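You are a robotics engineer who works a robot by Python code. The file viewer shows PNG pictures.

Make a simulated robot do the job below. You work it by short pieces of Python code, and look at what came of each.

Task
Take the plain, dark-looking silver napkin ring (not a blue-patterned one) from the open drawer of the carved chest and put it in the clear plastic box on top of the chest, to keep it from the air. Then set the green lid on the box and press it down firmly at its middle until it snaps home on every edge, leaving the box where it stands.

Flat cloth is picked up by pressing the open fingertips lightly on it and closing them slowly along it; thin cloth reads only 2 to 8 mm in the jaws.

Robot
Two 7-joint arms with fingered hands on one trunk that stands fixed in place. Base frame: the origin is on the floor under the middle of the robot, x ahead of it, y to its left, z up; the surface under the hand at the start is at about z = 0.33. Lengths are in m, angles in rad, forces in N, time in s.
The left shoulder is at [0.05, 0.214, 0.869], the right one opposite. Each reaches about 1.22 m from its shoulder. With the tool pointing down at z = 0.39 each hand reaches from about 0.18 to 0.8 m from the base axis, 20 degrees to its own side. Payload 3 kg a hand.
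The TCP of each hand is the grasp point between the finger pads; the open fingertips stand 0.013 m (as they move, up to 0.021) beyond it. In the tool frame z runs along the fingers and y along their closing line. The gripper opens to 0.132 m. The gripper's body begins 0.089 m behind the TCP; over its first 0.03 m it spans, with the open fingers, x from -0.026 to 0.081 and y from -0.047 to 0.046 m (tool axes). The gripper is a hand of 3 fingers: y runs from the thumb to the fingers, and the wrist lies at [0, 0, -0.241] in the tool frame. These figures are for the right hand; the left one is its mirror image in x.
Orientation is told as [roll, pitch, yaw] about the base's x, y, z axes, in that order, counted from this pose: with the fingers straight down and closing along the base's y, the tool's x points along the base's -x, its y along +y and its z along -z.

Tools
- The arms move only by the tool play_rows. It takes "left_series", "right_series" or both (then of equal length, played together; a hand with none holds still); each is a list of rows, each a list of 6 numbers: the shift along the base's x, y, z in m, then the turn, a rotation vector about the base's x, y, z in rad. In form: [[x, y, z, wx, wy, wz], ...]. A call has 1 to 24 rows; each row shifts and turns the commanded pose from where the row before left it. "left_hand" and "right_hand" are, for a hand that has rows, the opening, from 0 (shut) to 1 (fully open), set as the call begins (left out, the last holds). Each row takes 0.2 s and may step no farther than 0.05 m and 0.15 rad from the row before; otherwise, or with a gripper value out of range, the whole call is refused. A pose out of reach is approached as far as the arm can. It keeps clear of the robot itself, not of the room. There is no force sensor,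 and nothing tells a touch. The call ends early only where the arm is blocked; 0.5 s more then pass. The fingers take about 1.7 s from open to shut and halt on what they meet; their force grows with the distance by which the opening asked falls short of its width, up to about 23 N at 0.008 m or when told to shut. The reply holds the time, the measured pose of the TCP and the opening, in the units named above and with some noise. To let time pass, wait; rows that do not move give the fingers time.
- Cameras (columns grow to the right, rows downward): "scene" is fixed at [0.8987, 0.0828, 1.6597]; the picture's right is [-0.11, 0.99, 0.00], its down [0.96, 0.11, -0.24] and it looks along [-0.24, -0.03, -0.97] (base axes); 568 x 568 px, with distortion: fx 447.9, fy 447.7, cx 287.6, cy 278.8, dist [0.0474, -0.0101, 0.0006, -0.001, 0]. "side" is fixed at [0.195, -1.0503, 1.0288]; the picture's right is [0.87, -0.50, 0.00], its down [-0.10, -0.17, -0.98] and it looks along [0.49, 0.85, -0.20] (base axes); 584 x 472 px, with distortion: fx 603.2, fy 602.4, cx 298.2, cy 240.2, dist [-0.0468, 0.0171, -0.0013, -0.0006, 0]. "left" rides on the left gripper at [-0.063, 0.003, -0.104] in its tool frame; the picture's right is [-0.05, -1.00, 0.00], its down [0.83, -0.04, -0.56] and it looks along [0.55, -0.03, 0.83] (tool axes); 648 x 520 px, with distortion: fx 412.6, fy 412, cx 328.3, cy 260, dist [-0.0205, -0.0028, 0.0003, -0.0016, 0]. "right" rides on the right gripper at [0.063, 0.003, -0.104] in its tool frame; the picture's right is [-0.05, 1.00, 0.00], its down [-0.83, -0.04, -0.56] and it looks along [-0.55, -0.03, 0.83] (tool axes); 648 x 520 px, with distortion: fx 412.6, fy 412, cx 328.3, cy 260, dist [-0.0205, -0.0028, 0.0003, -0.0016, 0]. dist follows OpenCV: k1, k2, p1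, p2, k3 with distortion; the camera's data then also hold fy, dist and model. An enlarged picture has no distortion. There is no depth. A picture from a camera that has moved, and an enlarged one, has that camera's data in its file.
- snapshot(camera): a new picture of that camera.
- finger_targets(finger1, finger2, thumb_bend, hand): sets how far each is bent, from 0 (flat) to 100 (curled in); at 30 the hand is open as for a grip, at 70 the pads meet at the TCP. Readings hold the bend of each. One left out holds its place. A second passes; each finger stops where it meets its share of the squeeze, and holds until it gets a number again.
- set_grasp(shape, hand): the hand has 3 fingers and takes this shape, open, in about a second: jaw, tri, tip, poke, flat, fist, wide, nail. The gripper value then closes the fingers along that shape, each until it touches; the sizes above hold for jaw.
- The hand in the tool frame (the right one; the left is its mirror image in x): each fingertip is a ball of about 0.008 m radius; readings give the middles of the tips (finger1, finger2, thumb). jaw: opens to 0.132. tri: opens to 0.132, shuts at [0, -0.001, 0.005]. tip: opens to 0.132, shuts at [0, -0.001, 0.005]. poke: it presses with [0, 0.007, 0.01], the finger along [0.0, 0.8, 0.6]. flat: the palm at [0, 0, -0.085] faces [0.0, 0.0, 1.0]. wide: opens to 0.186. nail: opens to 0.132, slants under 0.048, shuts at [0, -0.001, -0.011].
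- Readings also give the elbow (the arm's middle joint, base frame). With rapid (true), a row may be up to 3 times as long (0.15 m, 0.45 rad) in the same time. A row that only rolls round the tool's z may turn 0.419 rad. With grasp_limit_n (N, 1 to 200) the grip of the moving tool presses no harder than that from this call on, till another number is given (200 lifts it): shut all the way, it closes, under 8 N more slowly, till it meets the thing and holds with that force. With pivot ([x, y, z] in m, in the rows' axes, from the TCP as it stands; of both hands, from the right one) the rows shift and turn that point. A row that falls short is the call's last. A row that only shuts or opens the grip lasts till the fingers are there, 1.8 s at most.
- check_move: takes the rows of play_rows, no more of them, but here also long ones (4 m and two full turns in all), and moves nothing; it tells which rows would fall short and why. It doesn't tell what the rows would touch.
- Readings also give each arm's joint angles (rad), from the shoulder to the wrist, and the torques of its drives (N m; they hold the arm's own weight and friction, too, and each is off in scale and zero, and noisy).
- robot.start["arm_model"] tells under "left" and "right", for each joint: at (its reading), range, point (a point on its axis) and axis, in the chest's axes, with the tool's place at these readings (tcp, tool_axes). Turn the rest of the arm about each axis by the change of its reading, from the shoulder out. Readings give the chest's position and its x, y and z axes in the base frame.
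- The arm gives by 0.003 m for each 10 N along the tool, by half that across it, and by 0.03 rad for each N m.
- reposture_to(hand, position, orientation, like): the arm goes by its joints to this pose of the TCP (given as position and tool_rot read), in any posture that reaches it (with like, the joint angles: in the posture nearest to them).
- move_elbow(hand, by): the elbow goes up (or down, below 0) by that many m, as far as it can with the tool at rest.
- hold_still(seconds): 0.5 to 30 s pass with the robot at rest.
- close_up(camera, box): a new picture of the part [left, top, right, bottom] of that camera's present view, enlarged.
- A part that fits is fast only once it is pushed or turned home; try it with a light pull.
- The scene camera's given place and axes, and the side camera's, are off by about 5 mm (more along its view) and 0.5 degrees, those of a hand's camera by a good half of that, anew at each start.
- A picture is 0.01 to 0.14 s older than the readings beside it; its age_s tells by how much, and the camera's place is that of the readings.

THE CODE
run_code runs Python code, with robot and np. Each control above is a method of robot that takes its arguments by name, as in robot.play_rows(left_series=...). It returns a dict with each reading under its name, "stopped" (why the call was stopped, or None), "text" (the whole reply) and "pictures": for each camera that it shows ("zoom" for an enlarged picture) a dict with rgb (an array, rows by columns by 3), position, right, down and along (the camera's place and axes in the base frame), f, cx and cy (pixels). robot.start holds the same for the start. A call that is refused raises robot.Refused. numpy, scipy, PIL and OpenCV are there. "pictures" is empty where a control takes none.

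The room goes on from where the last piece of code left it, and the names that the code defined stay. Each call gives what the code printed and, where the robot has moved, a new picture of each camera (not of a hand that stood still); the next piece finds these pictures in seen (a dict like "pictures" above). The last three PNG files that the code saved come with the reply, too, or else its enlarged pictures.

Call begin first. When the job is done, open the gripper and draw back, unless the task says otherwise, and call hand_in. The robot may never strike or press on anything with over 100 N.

Request:
begin()

```text
The code runs in /workdir/runs/start0.
time: 0.0
left_position: [0.6377, 0.3437, 1.0063]
left_tool_rot: [-0.001, 0.0, 0.001]
left_width: 0.1318
left_shape: jaw
left_bend: [30.0, 30.0, 30.0]
left_fingertips: [[-0.0119, 0.0739, 0.005], [0.0113, 0.0743, 0.0053], [0.0003, -0.076, 0.004]]
left_joint angles: [0.218, 0.19, 0.0, 0.288, 0.0, 0.473, 1.353]
left_joint torques: [-0.12, -17.29, -0.64, -3.07, -0.09, -0.03, -0.01]
left_elbow: [0.407, 0.2935, 1.3793]
right_position: [0.6388, -0.2566, 1.0723]
right_tool_rot: [0.0, 0.0, 0.001]
right_width: 0.132
right_shape: jaw
right_bend: [30.0, 30.0, 30.0]
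right_fingertips: [[0.0124, 0.0742, 0.0052], [-0.0128, 0.0736, 0.005], [-0.0001, -0.0742, 0.0043]]
right_joint angles: [0.038, 0.176, 0.023, 0.251, -0.04, 0.536, -1.634]
right_joint torques: [0.2, -16.0, 0.8, -7.06, 0.06, -0.02, -0.2]
right_elbow: [0.3951, -0.2398, 1.4082]
chest position: [0.0006, 0.0011, 0.9535]
chest axes: [[1.0, 0.0, 0.0], [0.0, 1.0, 0.0], [0.0, 0.0, 1.0]]
at 0 s; pictures: scene, right, left, side
```

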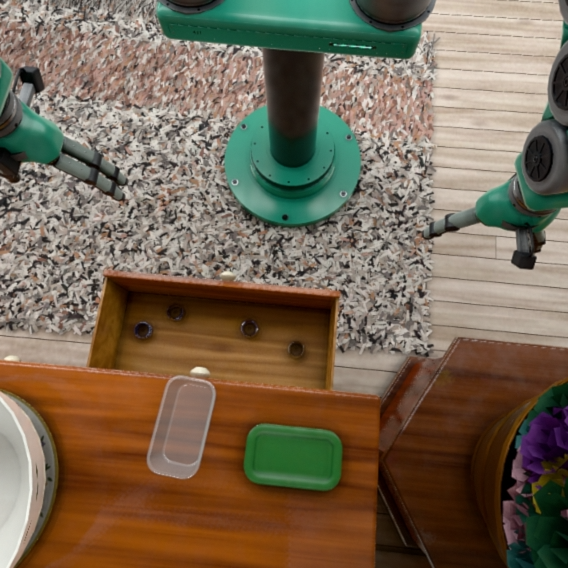

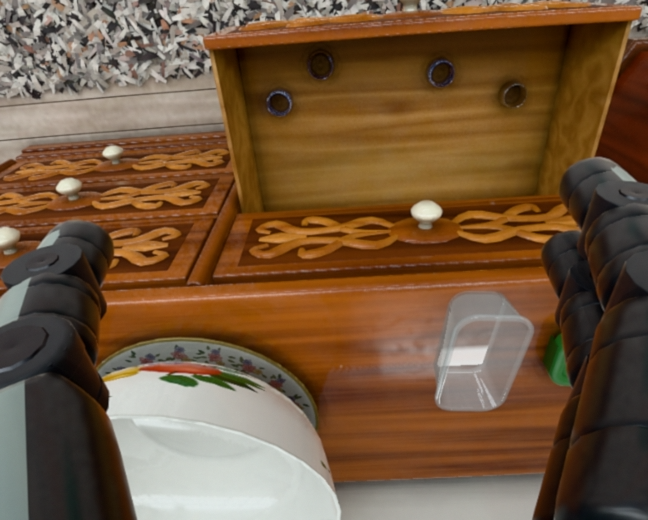

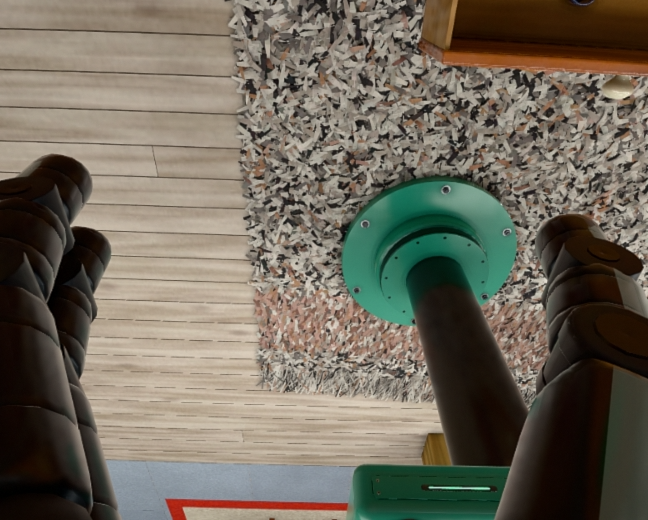

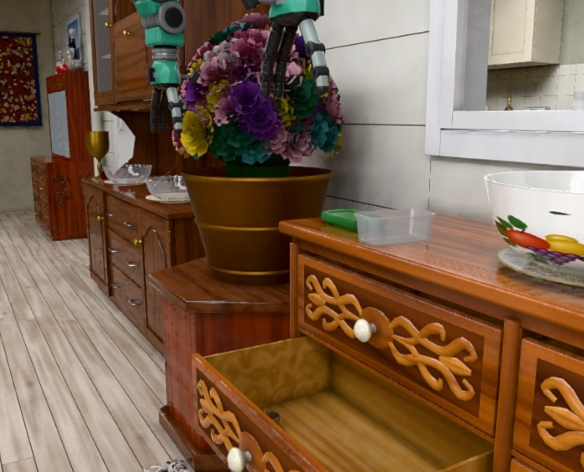

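```python
import json
from PIL import Image
S=robot.start
print(S.keys())
for k,v in S['pictures'].items():
    print(k,{a:(b if a!='rgb' else b.shape) for a,b in v.items()})
print(S['arm_model'])
r=robot.close_up(camera='scene',box=[90,255,350,400])
print(r['text'])
r=robot.close_up(camera='right',box=[250,20,550,170])
r=robot.close_up(camera='scene',box=[130,350,370,510])
```

```text
dict_keys(['stopped', 'text', 'time', 'left_position', 'left_tool_rot', 'left_width', 'left_shape', 'left_bend', 'left_fingertips', 'left_joint angles', 'left_joint torques', 'left_elbow', 'right_position', 'right_tool_rot', 'right_width', 'right_shape', 'right_bend', 'right_fingertips', 'right_joint angles', 'right_joint torques', 'right_elbow', 'chest position', 'chest axes', 'pictures', 'arm_model'])
scene {'position': array([0.8987, 0.0828, 1.6597]), 'right': array([-0.1105,  0.9939,  0.    ]), 'down': array([ 0.9641,  0.1072, -0.2428]), 'along': array([-0.2413, -0.0268, -0.9701]), 'f': 447.9, 'cx': 287.6, 'cy': 278.8, 'fy': 447.7, 'dist': array([ 0.0474, -0.0101,  0.0006, -0.001 ,  0.    ]), 'model': 'radial', 'age_s': 0.072, 'rgb': (568, 568, 3)}
right {'position': array([ 0.5776, -0.253 ,  1.1786]), 'right': array([ 5.150e-02,  9.986e-01, -5.000e-04]), 'down': array([ 0.8301, -0.0426,  0.5559]), 'along': array([ 0.5551, -0.029 , -0.8313]), 'f': 412.6, 'cx': 328.3, 'cy': 260.0, 'fy': 412.0, 'dist': array([-0.0205, -0.0028,  0.0003, -0.0016,  0.    ]), 'model': 'radial', 'age_s': 0.025, 'rgb': (520, 648, 3)}
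left {'position': array([0.699 , 0.3478, 1.1102]), 'right': array([ 0.0516, -0.9987, -0.001 ]), 'down': array([-0.8305, -0.0435,  0.5553]), 'along': array([-0.5546, -0.0278, -0.8317]), 'f': 412.6, 'cx': 328.3, 'cy': 260.0, 'fy': 412.0, 'dist': array([-0.0205, -0.0028,  0.0003, -0.0016,  0.    ]), 'model': 'radial', 'age_s': 0.028, 'rgb': (520, 648, 3)}
side {'position': array([ 0.195 , -1.0503,  1.0288]), 'right': array([ 0.8668, -0.4987,  0.    ]), 'down': array([-0.0989, -0.1719, -0.9801]), 'along': array([ 0.4888,  0.8496, -0.1983]), 'f': 603.2, 'cx': 298.2, 'cy': 240.2, 'fy': 602.4, 'dist': array([-0.0468,  0.0171, -0.0013, -0.0006,  0.    ]), 'model': 'radial', 'age_s': 0.084, 'rgb': (472, 584, 3)}
{'left': {'at': [0.21886, 0.19007, -0.00017, 0.2878, 0.00052, 0.47333, 1.35193], 'range': [[-2.46091, 2.46091], [-0.41888, 0.64577], [-0.62832, 0.62832], [-0.29671, 0.64577], [-2.86234, 2.86234], [-0.68068, 0.68068], [-3.00197, 3.00197]], 'point': [[0.05, 0.2137, -0.085], [0.0914, 0.223, 0.1447], [0.1713, 0.2407, 0.2723], [0.4079, 0.2932, 0.4271], [0.481, 0.3095, 0.4158], [0.6379, 0.3443, 0.2942], [0.6379, 0.3443, 0.2342]], 'axis': [[0.0, 0.0, 1.0], [-0.6514, 2.9284, 0.0], [-1.6432, -0.3655, 1.08], [-0.8676, 3.9048, 0.0014], [-0.9651, -0.2145, 0.1502], [-0.6509, 2.9285, -0.0004], [-0.0001, 0.0001, 1.0]], 'slides': [False, False, False, False, False, False, False], 'tcp': [0.6379, 0.3443, 0.0529], 'tool_axes': [[-1.0, 0.0002, -0.0001], [0.0002, 1.0, -0.0001], [0.0001, -0.0001, -1.0]]}, 'right': {'at': [0.03892, 0.17628, 0.02286, 0.25098, -0.03944, 0.53617, -1.63415], 'range': [[-2.46091, 2.46091], [-0.41888, 0.64577], [-0.62832, 0.62832], [-0.29671, 0.64577], [-2.86234, 2.86234], [-0.68068, 0.68068], [-3.00197, 3.00197]], 'point': [[0.05, -0.2138, -0.085], [0.0894, -0.2153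, 0.1457], [0.1657, -0.22, 0.2765], [0.394, -0.2413, 0.4561], [0.4695, -0.2461, 0.4589], [0.6399, -0.2569, 0.3601], [0.6399, -0.2569, 0.3001]], 'axis': [[0.0, 0.0, -1.0], [0.1168, 2.9977, 0.0], [1.7256, -0.0673, -1.0089], [0.2477, 3.9892, 0.1578], [0.9973, -0.0634, 0.0376], [0.1904, 2.994, 0.0001], [0.0001, 0.0, -1.0]], 'slides': [False, False, False, False, False, False, False], 'tcp': [0.6399, -0.2569, 0.1187], 'tool_axes': [[-1.0, 0.0001, -0.0001], [0.0001, 1.0, 0.0], [0.0001, 0.0, -1.0]]}}
2.20 times; it has an f, cx and cy of its own
at 0 s; pictures: 002_zoom.png, 003_zoom.png, 004_zoom.png
```

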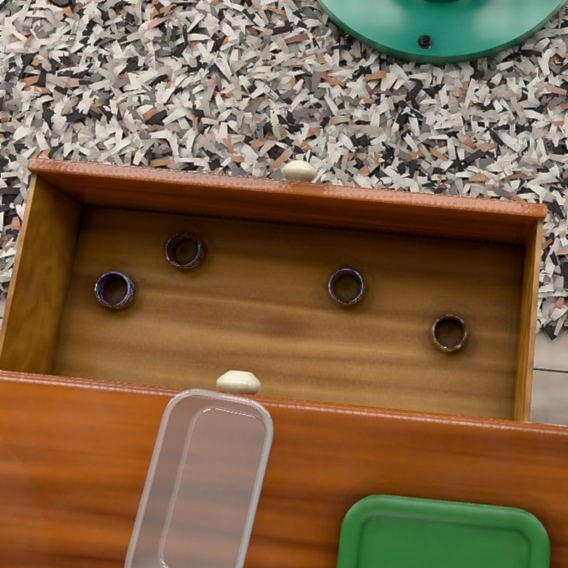

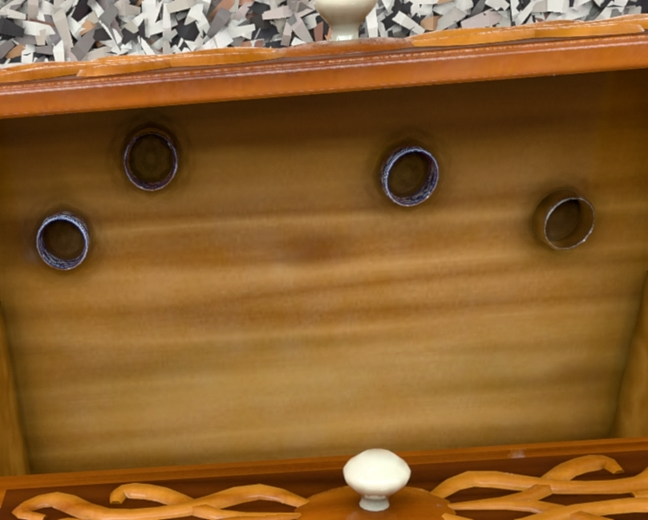

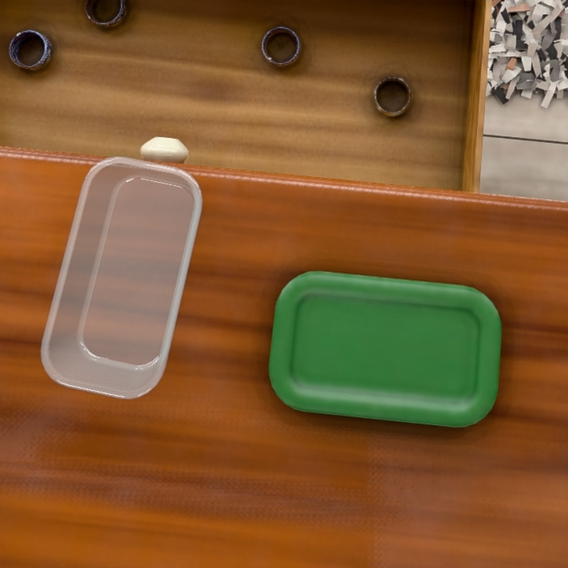

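```python
import cv2
from scipy.spatial.transform import Rotation as Rot
np.set_printoptions(precision=4,suppress=True)
def K(p):
    return np.array([[p['f'],0,p['cx']],[0,p.get('fy',p['f']),p['cy']],[0,0,1.]])
def D(p):
    d=p.get('dist',None)
    return np.zeros(5) if d is None else np.array(d,float)
def ray(p,u,v):
    n=cv2.undistortPoints(np.array([[[u,v]]],float),K(p),D(p))[0,0]
    d=n[0]*np.array(p['right'])+n[1]*np.array(p['down'])+np.array(p['along'])
    return np.array(p['position']),d/np.linalg.norm(d)
def onz(p,u,v,z):
    o,d=ray(p,u,v); return o+d*(z-o[2])/d[2]
def proj(p,X):
    X=np.atleast_2d(np.array(X,float))-np.array(p['position'])
    C=np.stack([X@p['right'],X@p['down'],X@p['along']],1)
    return cv2.projectPoints(C,np.zeros(3),np.zeros(3),K(p),D(p))[0][:,0]
def tri(obs):
    A=np.zeros((3,3));b=np.zeros(3);rs=[]
    for p,u,v in obs:
        o,d=ray(p,u,v);M=np.eye(3)-np.outer(d,d);A+=M;b+=M@o;rs.append((o,M))
    X=np.linalg.solve(A,b)
    return X,[round(float(np.linalg.norm(M@(X-o))),4) for o,M in rs]
P0=S['pictures']
ims=[]
for c in [(279,102),(321,64),(441,72),(514,95)]:
    r=robot.close_up(camera='right',box=[c[0]-35,c[1]-28,c[0]+35,c[1]+28])
    ims.append(r['pictures']['zoom']['rgb'])
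Image.fromarray(np.vstack([np.hstack(ims[:2]),np.hstack(ims[2:])])).save('rings.png')
for a,b in [((143,329),(279,102)),((175,312),(321,64)),((249,328),(441,72)),((296,349),(514,95)),((200,372),(426,211))]:
    print(tri([(P0['scene'],*a),(P0['right'],*b)]))
Z=[]
Z.append(robot.close_up(camera='side',box=[300,180,460,280])['pictures']['zoom'])
Image.fromarray(Z[0]['rgb']).save('z0.png')
Z.append(robot.close_up(camera='right',box=[410,270,600,430])['pictures']['zoom'])
Image.fromarray(Z[1]['rgb']).save('z1.png')
```

```text
(array([ 0.766 , -0.3623,  0.3251]), [0.0017, 0.0017])
(array([ 0.7032, -0.2765,  0.3218]), [0.0042, 0.0042])
(array([ 0.7273, -0.0485,  0.3303]), [0.0044, 0.0044])
(array([0.7741, 0.0967, 0.3375]), [0.0042, 0.0042])
(array([ 0.8766, -0.1193,  0.6085]), [0.0023, 0.0023])
at 0 s; pictures: rings.png, z0.png, z1.png
```

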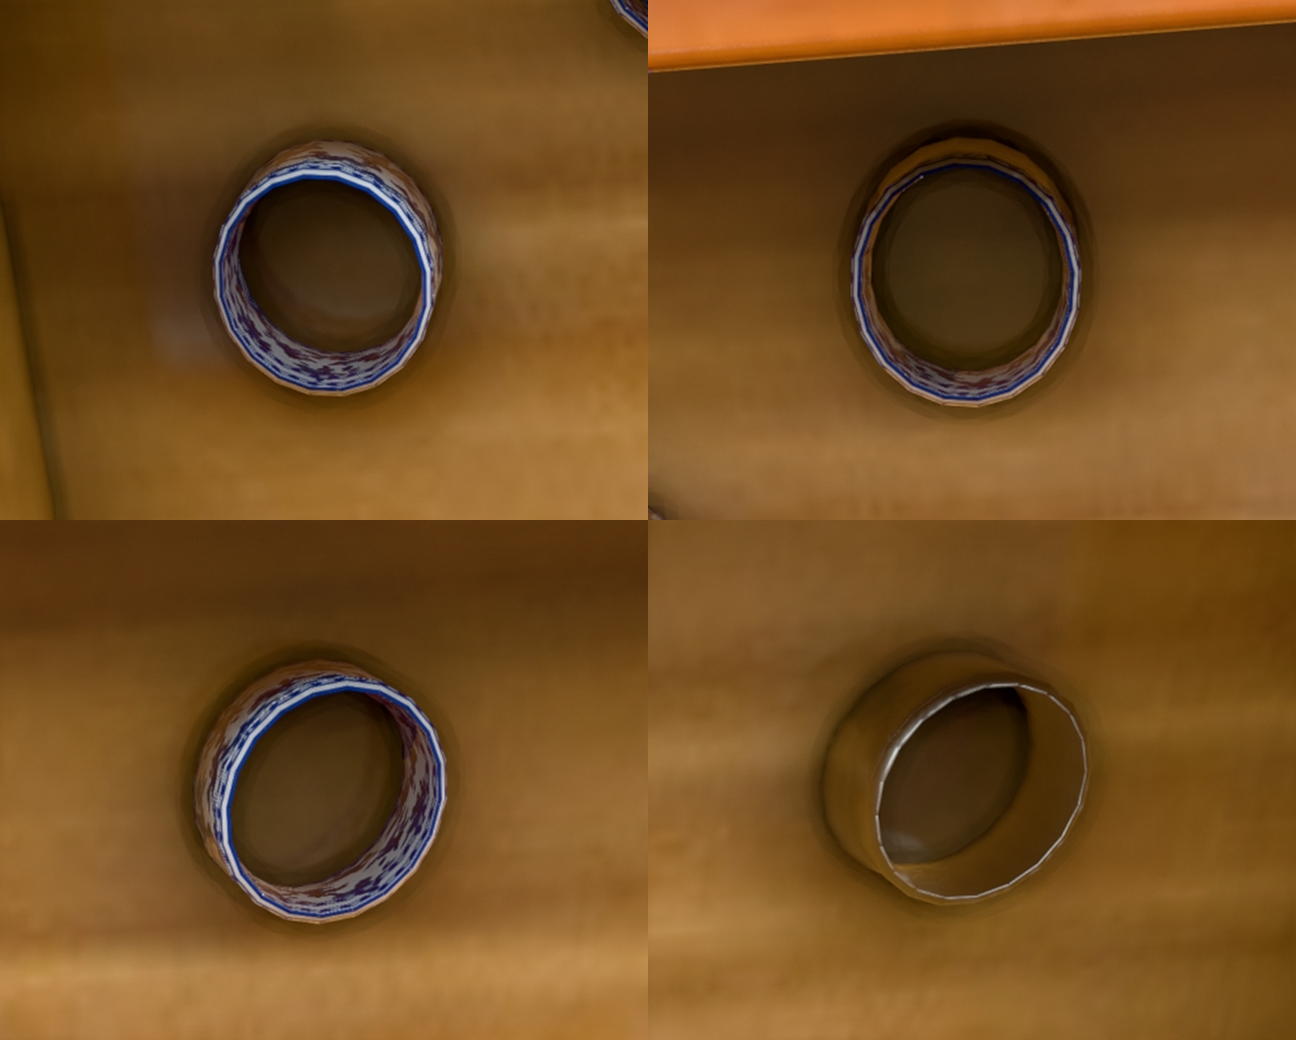

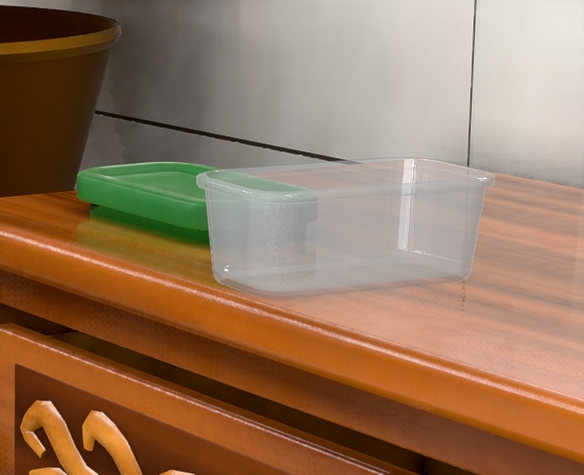

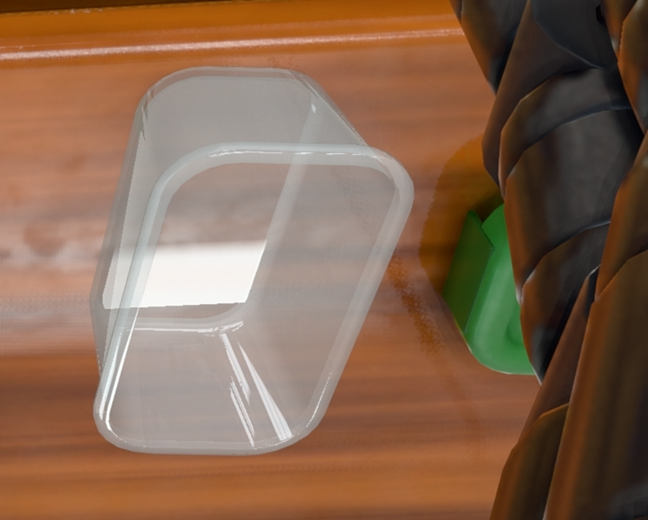

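```python
sc,rt,sd,lf=P0['scene'],P0['right'],P0['side'],P0['left']
print('chest top corner',tri([(sc,380,396),(sd,280,222)]))
print('drawer front top corner +y',tri([(sc,339,292),(sd,193,355),(rt,640,8)]))
print('drawer front top corner -y',tri([(sc,104,270),(rt,204,37)]))
print('knob',tri([(sc,200,372),(sd,364,329),(rt,426,211)]))
print('knob2',tri([(sc,227,276),(sd,237,460)]))
print('lid c',tri([(sc,293,457),(sd,350,214)]))
print('ring',tri([(sc,296,349),(sd,271,414),(rt,514,95)]))
Z=[]
Z.append(robot.close_up(camera='side',box=[312,195,392,245])['pictures']['zoom'])
Image.fromarray(Z[0]['rgb']).save('z0.png')
Z.append(robot.close_up(camera='scene',box=[235,400,355,520])['pictures']['zoom'])
Image.fromarray(Z[1]['rgb']).save('z1.png')
Z.append(robot.close_up(camera='scene',box=[120,365,240,485])['pictures']['zoom'])
Image.fromarray(Z[2]['rgb']).save('z2.png')
print({k:v for k,v in Z[2].items() if k!='rgb'})
```

```text
chest top corner (array([0.8907, 0.2566, 0.7761]), [0.0035, 0.0035])
drawer front top corner +y (array([0.6273, 0.1903, 0.4995]), [0.0035, 0.0042, 0.0076])
drawer front top corner -y (array([ 0.6328, -0.4472,  0.4721]), [0.0025, 0.0025])
knob (array([ 0.8776, -0.1202,  0.6133]), [0.0006, 0.0044, 0.0049])
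knob2 (array([ 0.5982, -0.1253,  0.4111]), [0.001, 0.001])
lid c (array([1.0061, 0.1069, 0.8075]), [0.0036, 0.0036])
ring (array([0.7753, 0.0928, 0.3562]), [0.0041, 0.005, 0.0085])
{'position': array([0.8987, 0.0828, 1.6597]), 'right': array([-0.1105,  0.9939,  0.    ]), 'down': array([ 0.9641,  0.1072, -0.2428]), 'along': array([-0.2413, -0.0268, -0.9701]), 'f': 2137.0, 'cx': 792.1, 'cy': -406.6, 'age_s': 0.072}
at 0 s; pictures: z0.png, z1.png, z2.png
```

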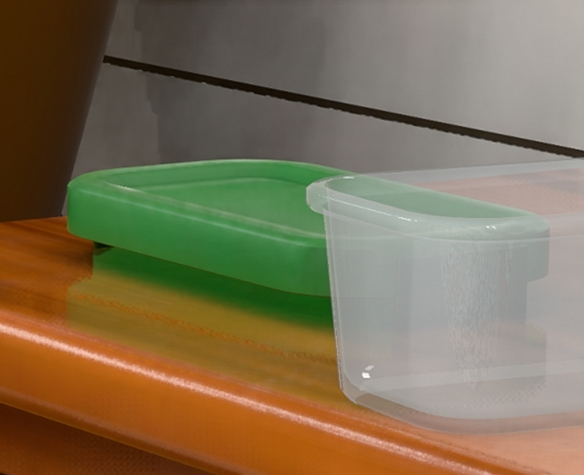

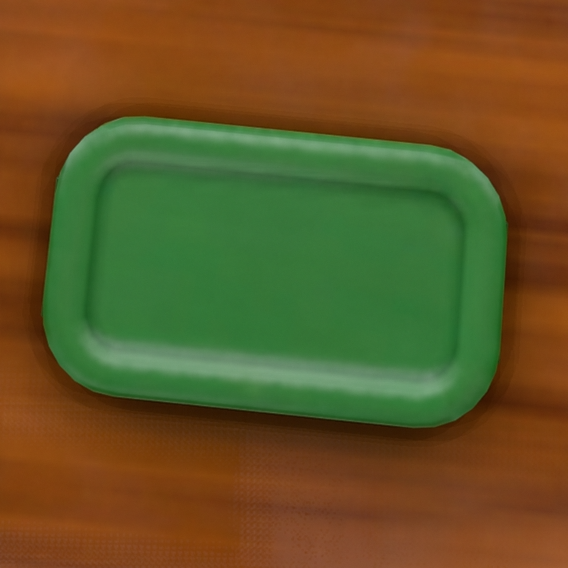

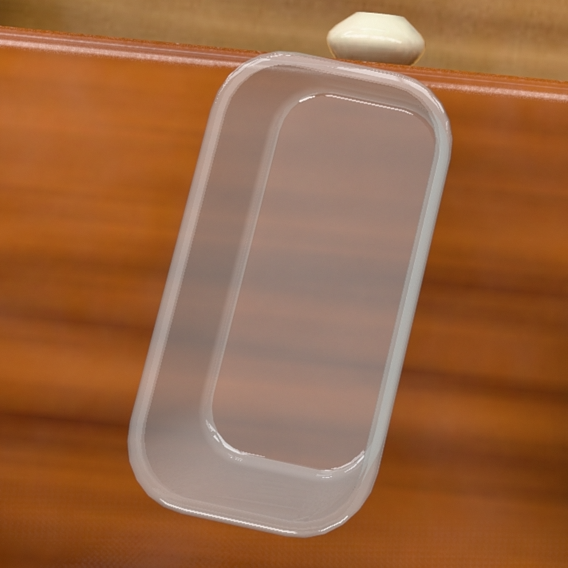

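```python
from scipy.optimize import least_squares
AM=S['arm_model']; CH=np.array([0,0,0.9535])
def fk(h,q,pts=False):
    m=AM[h]; R=np.eye(3); t=np.zeros(3); ps=[]
    for i in range(7):
        p=np.array(m['point'][i]); a=np.array(m['axis'][i])
        ps.append(R@p+t+CH)
        Ri=Rot.from_rotvec(a*(q[i]-m['at'][i])).as_matrix()
        t=t+R@(p-Ri@p); R=R@Ri
    X=R@np.array(m['tcp'])+t+CH; A=R@np.array(m['tool_axes']).T
    return (X,A,np.array(ps)) if pts else (X,A)
R0=np.diag([-1.,1,-1])
def RT(rpy): return Rot.from_euler('xyz',rpy).as_matrix()@R0
def rpy_of(R): return Rot.from_matrix(R@R0.T).as_euler('xyz')
def ik(h,X,R,q0=None):
    m=AM[h]; rg=np.array(m['range']); q0=np.array(m['at'] if q0 is None else q0)
    def f(q):
        x,A=fk(h,q)
        return np.r_[x-X,0.3*Rot.from_matrix(A@R.T).as_rotvec(),1e-4*(q-q0)]
    s=least_squares(f,np.clip(q0,rg[:,0]+1e-4,rg[:,1]-1e-4),bounds=(rg[:,0],rg[:,1]))
    return s.x,np.linalg.norm(s.fun[:6])
for h in ['left','right']:
    for name,X in [('ring',[0.774,0.097,0.34]),('lid',[1.006,0.107,0.795]),('lidup',[1.006,0.107,0.9]),('box',[0.97,-0.10,0.80]),('boxup',[0.97,-0.10,0.9])]:
        for pit in [0,-0.15,-0.3]:
            q,e=ik(h,np.array(X),RT([0,pit,0]))
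            print(h,name,pit,q,round(e,4))
print(robot.check_move(left_series=[[0.37,-0.237,-0.11,0,0,0],[0,0,-0.1,0,0,0]])['text'])
print(robot.check_move(left_series=[[0.33,-0.444,-0.11,0,0,0],[0,0,-0.1,0,0,0]])['text'])
print(robot.check_move(left_series=[[0.136,-0.247,-0.11,0,0,0],[0,0,-0.556,0,0,0]])['text'])
```

```text
left ring 0 [-0.1599  0.6458  0.0001 -0.0029  0.0001  0.3367  1.7306] 0.1414
left ring -0.15 [-0.1677  0.6458 -0.0016  0.0091 -0.0279  0.2901  1.7539] 0.1236
left ring -0.3 [-0.1768  0.6458 -0.0038  0.0231 -0.068   0.2397  1.7921] 0.1096
left lid 0 [-0.1113  0.4591  0.0001 -0.0197  0.      0.4999  1.682 ] 0.1748
left lid -0.15 [-0.1149  0.463  -0.0014 -0.0197 -0.0158  0.4666  1.6854] 0.1489
left lid -0.3 [-0.1187  0.468  -0.003  -0.0197 -0.0333  0.4314  1.6917] 0.1241
left lidup 0 [-0.1113  0.4176  0.0001 -0.0198 -0.      0.5395  1.682 ] 0.1725
left lidup -0.15 [-0.1149  0.4206 -0.0015 -0.0197 -0.0158  0.5072  1.6836] 0.1456
left lidup -0.3 [-0.1187  0.4246 -0.0032 -0.0197 -0.0328  0.4733  1.6879] 0.1195
left box 0 [-0.3287  0.4573  0.0001 -0.0197 -0.      0.4969  1.8994] 0.1826
left box -0.15 [-0.3391  0.4612 -0.0043 -0.0197 -0.0456  0.4653  1.9087] 0.1581
left box -0.3 [-0.3498  0.4661 -0.0088 -0.0194 -0.0957  0.432   1.9258] 0.1347
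left boxup 0 [-0.3288  0.4182  0.0001 -0.0198 -0.      0.5339  1.8994] 0.1805
left boxup -0.15 [-0.3391  0.4212 -0.0046 -0.0197 -0.0457  0.5032  1.9038] 0.155
left boxup -0.3 [-0.3497  0.4253 -0.0094 -0.0194 -0.0946  0.4709  1.9155] 0.1305
right ring 0 [-0.415   0.6458  0.0041 -0.0208  0.0026  0.3432 -1.1641] 0.1827
right ring -0.15 [-0.4319  0.6458  0.0001 -0.0109 -0.0591  0.3039 -1.1182] 0.1668
right ring -0.3 [-0.4505  0.6458 -0.0043  0.0006 -0.1381  0.2633 -1.0504] 0.1544
right lid 0 [-0.3324  0.4725  0.0043 -0.0402 -0.0012  0.4909 -1.2473] 0.2151
right lid -0.15 [-0.3419  0.4766  0.     -0.0401 -0.0447  0.4596 -1.2406] 0.1911
right lid -0.3 [-0.3517  0.4816 -0.0043 -0.0399 -0.0919  0.4268 -1.227 ] 0.1685
right lidup 0 [-0.3324  0.4328  0.0042 -0.0402 -0.0022  0.5277 -1.2475] 0.2121
right lidup -0.15 [-0.3418  0.4361 -0.0005 -0.0401 -0.0461  0.497  -1.2454] 0.1871
right lidup -0.3 [-0.3514  0.4404 -0.0053 -0.0398 -0.0925  0.4649 -1.2366] 0.1631
right box 0 [-0.1317  0.4687  0.0043 -0.0402 -0.0013  0.533  -1.448 ] 0.1492
right box -0.15 [-0.1361  0.4724  0.0025 -0.0402 -0.019   0.4996 -1.4446] 0.1229
right box -0.3 [-0.1407  0.4772  0.0006 -0.0401 -0.0386  0.4642 -1.4379] 0.0975
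right boxup 0 [-0.1317  0.4281  0.0042 -0.0402 -0.0024  0.5724 -1.4482] 0.1474
right boxup -0.15 [-0.1359  0.4308  0.0022 -0.0402 -0.0201  0.5401 -1.4467] 0.1202
right boxup -0.3 [-0.1404  0.4345  0.0002 -0.0401 -0.0392  0.5063 -1.4423] 0.0938
left hand would fall short: row 1, 2 (row 1: joint 6 at its end (1 is at the shoulder); short by 0.224 m and 0.0 rad; no clear posture reaches the last pose from here)
left fingertips at the last pose, as now bent (base frame): [[1.02, 0.181, 0.792], [0.996, 0.181, 0.792], [1.008, 0.032, 0.793]]
left hand would fall short: row 1, 2 (row 1: joint 6 at its end (1 is at the shoulder); short by 0.257 m and 0.0 rad; no clear posture reaches the last pose from here)
left fingertips at the last pose, as now bent (base frame): [[0.98, -0.026, 0.792], [0.956, -0.026, 0.792], [0.968, -0.175, 0.793]]
left hand would fall short: row 2 (row 2: joint 2 at its end (1 is at the shoulder); short by 0.07 m and 0.0 rad; no clear posture reaches the last pose from here; it does with the tool turned by [0.0, -0.262, 0.0] rad about the base axes)
left fingertips at the last pose, as now bent (base frame): [[0.786, 0.171, 0.336], [0.762, 0.171, 0.336], [0.774, 0.022, 0.337]]
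at 0 s; pictures: scene, side
```

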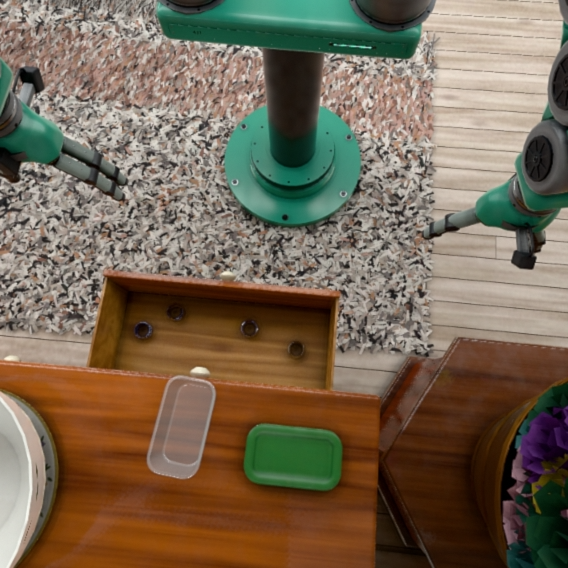

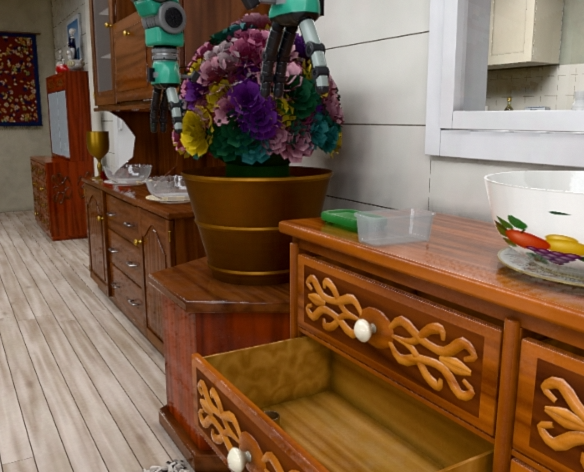

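```python
def Rz(a): return Rot.from_rotvec([0,0,a]).as_matrix()
def Ry(a): return Rot.from_rotvec([0,a,0]).as_matrix()
def Rx(a): return Rot.from_rotvec([a,0,0]).as_matrix()
def ORI(tilt,az=0,roll=0): # lean forward by tilt toward azimuth az, roll about tool axis (as yaw when vertical)
    return Rz(az)@Ry(-tilt)@Rz(roll)@R0
for h,roll,q7 in [('left',0,1.35),('right',np.pi,1.5)]:
    q0=np.array(AM[h]['at']);q0[6]=q7
    for name,X in [('ring',[0.774,0.097,0.345]),('lid',[1.006,0.107,0.795]),('lidnear',[0.95,0.107,0.795]),('box',[0.98,-0.11,0.83]),('boxnear',[0.94,-0.11,0.80])]:
        for t in np.arange(0,1.5,0.05):
            q,e=ik(h,np.array(X),ORI(t,0,roll),q0)
            if e<0.001: print(h,name,round(t,2),q);break
        else: print(h,name,'none')
def chk(h,poses,X0=None,R_0=None):
    X=np.array(CMD[h][0]);R=CMD[h][1];rows=[]
    for Xn,Rn in poses:
        rows.append(list(np.r_[np.array(Xn)-X,Rot.from_matrix(Rn@R.T).as_rotvec()]));X=np.array(Xn);R=Rn
    return robot.check_move(**{h+'_series':rows})['text'].split('\n')[0]
CMD={h:[np.array(S[h+'_position']),RT([0,0,0])] for h in ['left','right']}
for t in [0.6,0.7,0.8,0.9,1.0,1.1]:
    print(t,'lid',chk('left',[([0.8,0.107,0.95],ORI(t)),([1.006,0.107,0.9],ORI(t)),([1.006,0.107,0.795],ORI(t))]))
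    print(t,'box',chk('left',[([0.8,0.107,0.95],ORI(t)),([0.98,-0.11,0.9],ORI(t)),([0.98,-0.11,0.83],ORI(t))]))
for t in [0.2,0.3,0.4,0.5,0.6]:
    print(t,'ring',chk('left',[([0.7,0.1,0.7],ORI(t)),([0.774,0.097,0.5],ORI(t)),([0.774,0.097,0.34],ORI(t))]))
```

```text
left ring none
left lid none
left lidnear 0.85 [-0.1499  0.4839 -0.0153  0.0093 -0.182   0.2731  1.8183]
left box none
left boxnear none
right ring none
right lid none
right lidnear none
right box 1.15 [-0.1907  0.5272 -0.0008 -0.0441 -0.3068  0.2053  1.9033]
right boxnear 0.8 [-0.1718  0.4817  0.0023  0.0051 -0.1548  0.2965  1.7855]
0.6 lid every row is in reach
0.6 box left hand would fall short: row 2, 3 (row 2: the arm can't take that pose from this posture; short by 0.037 m and 0.0 rad; no clear posture reaches the last pose from here; it does with the tool turned by [0.0, -0.262, 0.0] rad about the base axes)
0.7 lid every row is in reach
0.7 box left hand would fall short: row 2, 3 (row 2: the arm can't take that pose from this posture; short by 0.009 m and 0.0 rad; another posture of the arm reaches the last pose)
0.8 lid every row is in reach
0.8 box every row is in reach
0.9 lid every row is in reach
0.9 box every row is in reach
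1.0 lid every row is in reach
1.0 box every row is in reach
1.1 lid every row is in reach
1.1 box every row is in reach
0.2 ring left hand would fall short: row 3 (row 3: joint 2 at its end (1 is at the shoulder); short by 0.009 m and 0.0 rad; no clear posture reaches the last pose from here; it does with the tool turned by [0.175, -0.192, 0.035] rad about the base axes)
0.3 ring every row is in reach
0.4 ring every row is in reach
0.5 ring every row is in reach
0.6 ring every row is in reach
at 0 s; pictures: scene, side
```

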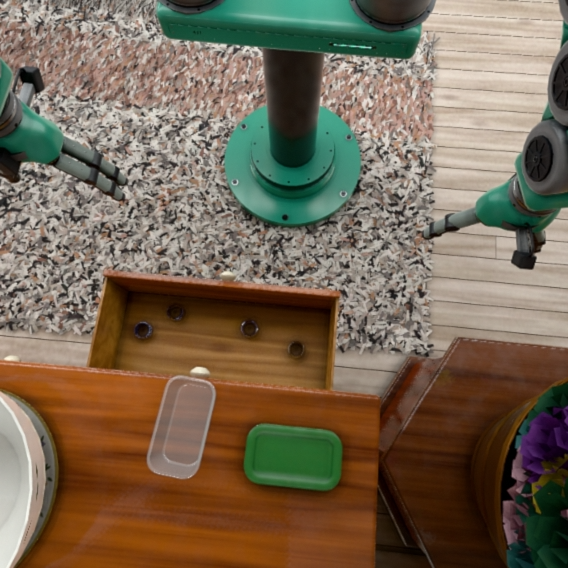

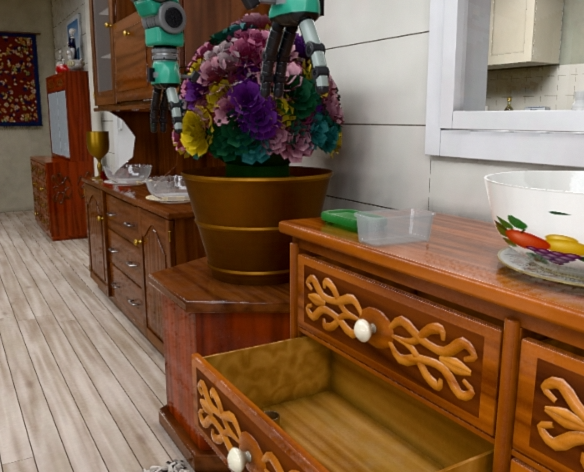

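```python
def mint(h,X,az=0,roll=0,ts=np.arange(0.2,1.2,0.05)):
    st=[0.7,0.15 if h=='left' else -0.2,1.0]
    for t in ts:
        X=np.array(X)
        ps=[(st,ORI(0.3,0,roll/2)),(st,ORI(0.6,az,roll)),(X+[0,0,0.05],ORI(t,az,roll)),(X,ORI(t,az,roll))]
        s=chk(h,ps)
        if 'every row' in s: return round(t,2)
    return s
for h,roll in [('left',0),('right',0),('right',np.pi),('right',-np.pi)]:
    for name,X in [('lid',[1.006,0.107,0.795]),('lidnear',[0.95,0.05,0.795]),('box',[0.99,-0.11,0.83]),('boxnear',[0.94,-0.11,0.80])]:
        print(h,round(roll,2),name,mint(h,X,0,roll))
```

```text
left 0 lid 0.6
left 0 lidnear 0.4
left 0 box 0.8
left 0 boxnear 0.55
right 0 lid 0.85
right 0 lidnear 0.5
right 0 box 0.55
right 0 boxnear 0.35
right 3.14 lid right hand would fall short: row 2, 3 (row 2: joint 7 at its end (1 is at the shoulder); short by 0.002 m and 1.187 rad; another posture of the arm reaches the last pose)
right 3.14 lidnear right hand would fall short: row 2, 3 (row 2: joint 7 at its end (1 is at the shoulder); short by 0.002 m and 1.187 rad; another posture of the arm reaches the last pose)
right 3.14 box right hand would fall short: row 2, 3 (row 2: joint 7 at its end (1 is at the shoulder); short by 0.002 m and 1.187 rad; another posture of the arm reaches the last pose)
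right 3.14 boxnear right hand would fall short: row 2, 3 (row 2: joint 7 at its end (1 is at the shoulder); short by 0.002 m and 1.187 rad; another posture of the arm reaches the last pose)
right -3.14 lid 0.85
right -3.14 lidnear 0.5
right -3.14 box 0.55
right -3.14 boxnear 0.35
at 0 s; pictures: scene, side
```

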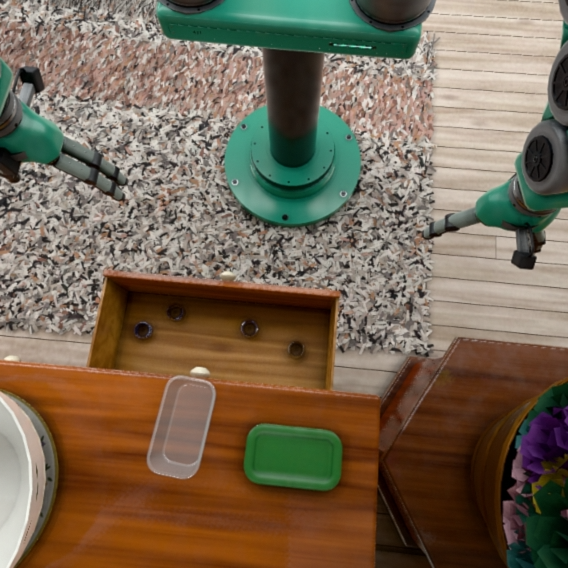

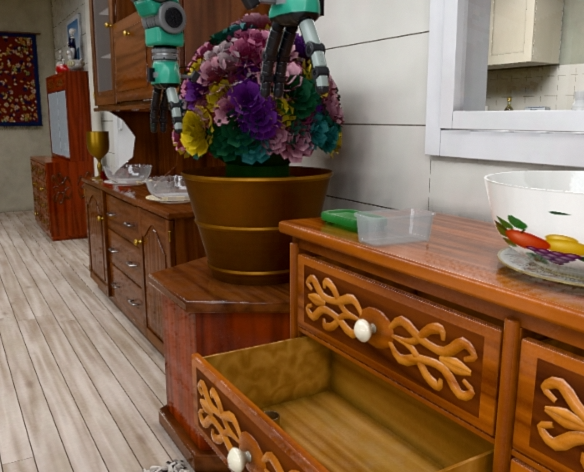

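```python
CMD={'left':[np.array([0.6379,0.3440,1.0063]),RT([0,0,0])],'right':[np.array([0.639,-0.2567,1.0722]),RT([0,0,0])]}
LAST={}
def meas(r,h): return np.array(r[h+'_position']),RT(r[h+'_tool_rot'])
def go(h,X=None,R=None,grip=None,step=0.03,astep=0.1,pad=0,verbose=True,**kw):
    global LAST
    X0,Ra=CMD[h]
    X=X0.copy() if X is None else np.array(X,float); R=Ra if R is None else R
    dv=X-X0; w=Rot.from_matrix(R@Ra.T).as_rotvec()
    n=max(1,int(np.ceil(max(np.linalg.norm(dv)/step,np.linalg.norm(w)/astep)-1e-9)))
    rows=[list(np.r_[dv/n,w/n])]*n+[[0]*6]*pad
    first=True
    while rows:
        a={h+'_series':rows[:24]}; rows=rows[24:]
        if grip is not None and first: a[h+'_hand']=grip
        first=False
        r=robot.play_rows(**a,**kw)
        if r['stopped']: break
    LAST=r
    xm,Rm=meas(r,h)
    if r['stopped']:
        print('STOPPED',r['stopped']); print(r['text']); CMD[h]=[xm,Rm]
    else: CMD[h]=[X,R]
    if verbose: print(h,'at',xm,'err',xm-X,'rot err',Rot.from_matrix(Rm@R.T).as_rotvec(),'w',r[h+'_width'])
    return r
go('right',[0.58,-0.36,1.07])
go('left',[0.72,0.15,1.0],ORI(0.4))
r=go('left',[0.98,0.107,0.96],ORI(0.7))
print(r['text'])
V={}
V['l1']=robot.snapshot(camera='left')['pictures']['left']
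```

```text
right at [ 0.5789 -0.3609  1.0697] err [-0.0011 -0.0009 -0.0003] rot err [ 0.001 -0.002  0.001] w 0.132
left at [0.7197 0.1496 1.001 ] err [-0.0003 -0.0004  0.001 ] rot err [-0.     0.002  0.004] w 0.1318
left at [0.9767 0.1093 0.9614] err [-0.0033  0.0023  0.0014] rot err [ 0.0031  0.006  -0.0014] w 0.1318
time: 5.6
left_position: [0.9767, 0.1093, 0.9614]
left_tool_rot: [0.004, -0.694, -0.004]
left_width: 0.1318
left_shape: jaw
left_bend: [30.0, 30.0, 30.0]
left_fingertips: [[-0.0119, 0.0739, 0.005], [0.0113, 0.0743, 0.0053], [0.0003, -0.076, 0.004]]
left_joint angles: [0.141, 0.38, -0.195, 0.103, -0.024, 0.295, 1.852]
left_joint torques: [-0.16, -20.33, 1.94, -9.12, -0.34, 0.67, 0.13]
left_elbow: [0.551, 0.1551, 1.2139]
right_position: [0.5793, -0.3604, 1.0699]
right_tool_rot: [0.0, 0.0, 0.001]
right_width: 0.132
right_shape: jaw
right_bend: [30.0, 30.0, 30.0]
right_fingertips: [[0.0124, 0.0742, 0.0052], [-0.0128, 0.0736, 0.005], [-0.0001, -0.0742, 0.0043]]
right_joint angles: [0.152, 0.134, 0.086, 0.304, -0.157, 0.508, -1.784]
right_joint torques: [0.18, -13.82, -0.42, -6.54, 0.01, 0.02, -0.29]
right_elbow: [0.344, -0.3059, 1.4252]
left joints allow a turn about the tool's z of: [4.887, -1.222]
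chest position: [0.0006, 0.0011, 0.9535]
chest axes: [[1.0, 0.0, 0.0], [0.0, 1.0, 0.0], [0.0, 0.0, 1.0]]
at 6 s; pictures: scene, right, left, side
```

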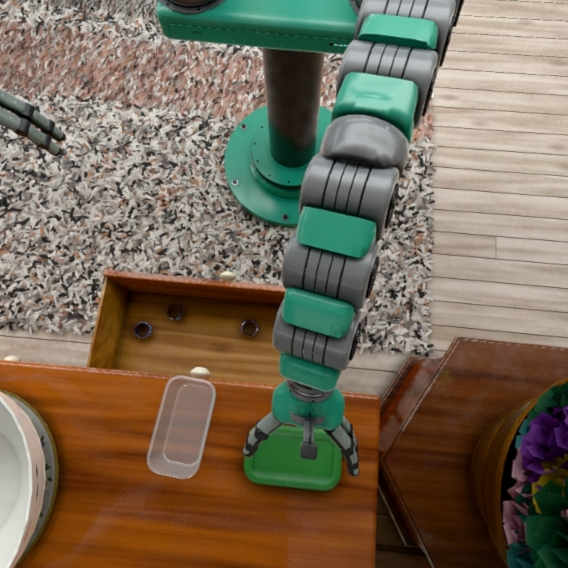

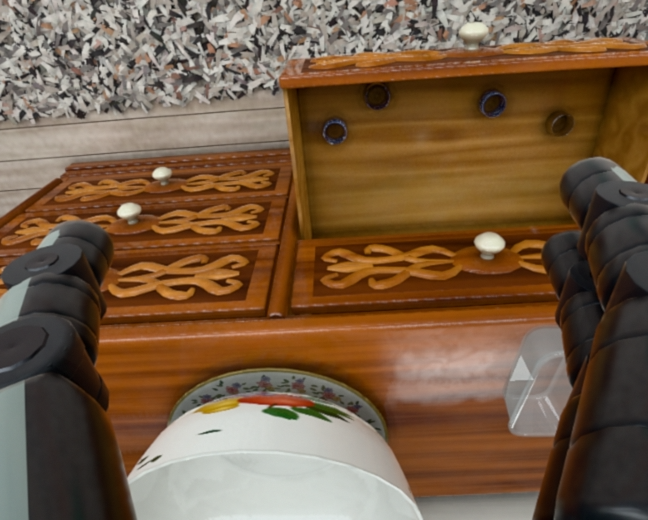

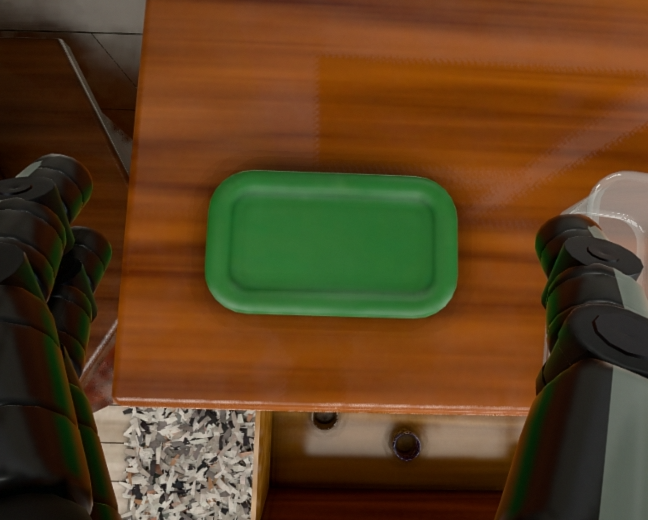

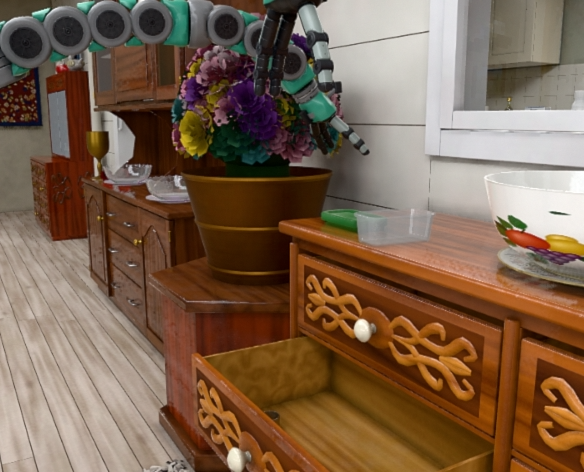

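```python
def snap(name,cam='left',wait=0.8):
    global LAST
    if wait: LAST=robot.hold_still(seconds=wait)
    V[name]=robot.snapshot(camera=cam)['pictures'][cam]
    Image.fromarray(V[name]['rgb']).save(name+'.png')
    return V[name]
snap('l1'); print(meas(LAST,'left')[0],LAST['left_tool_rot'])
go('left',[0.96,0.0,0.94],ORI(0.8)); snap('l2'); print(meas(LAST,'left')[0],LAST['left_tool_rot'])
go('left',[0.98,-0.11,0.94],ORI(0.85)); snap('l3'); print(meas(LAST,'left')[0],LAST['left_tool_rot'])
```

```text
[0.9768 0.1091 0.9611] [0.005, -0.701, -0.003]
left at [0.9602 0.0013 0.9422] err [0.0002 0.0013 0.0022] rot err [-0.0007  0.001   0.0023] w 0.1318
[0.9603 0.0012 0.9425] [-0.003, -0.799, 0.001]
left at [ 0.98   -0.1098  0.9417] err [0.     0.0002 0.0017] rot err [-0.0007 -0.      0.0042] w 0.1318
[ 0.9799 -0.1099  0.9417] [-0.001, -0.852, 0.003]
at 11 s; pictures: scene, left, side, l1.png, l2.png, l3.png
```

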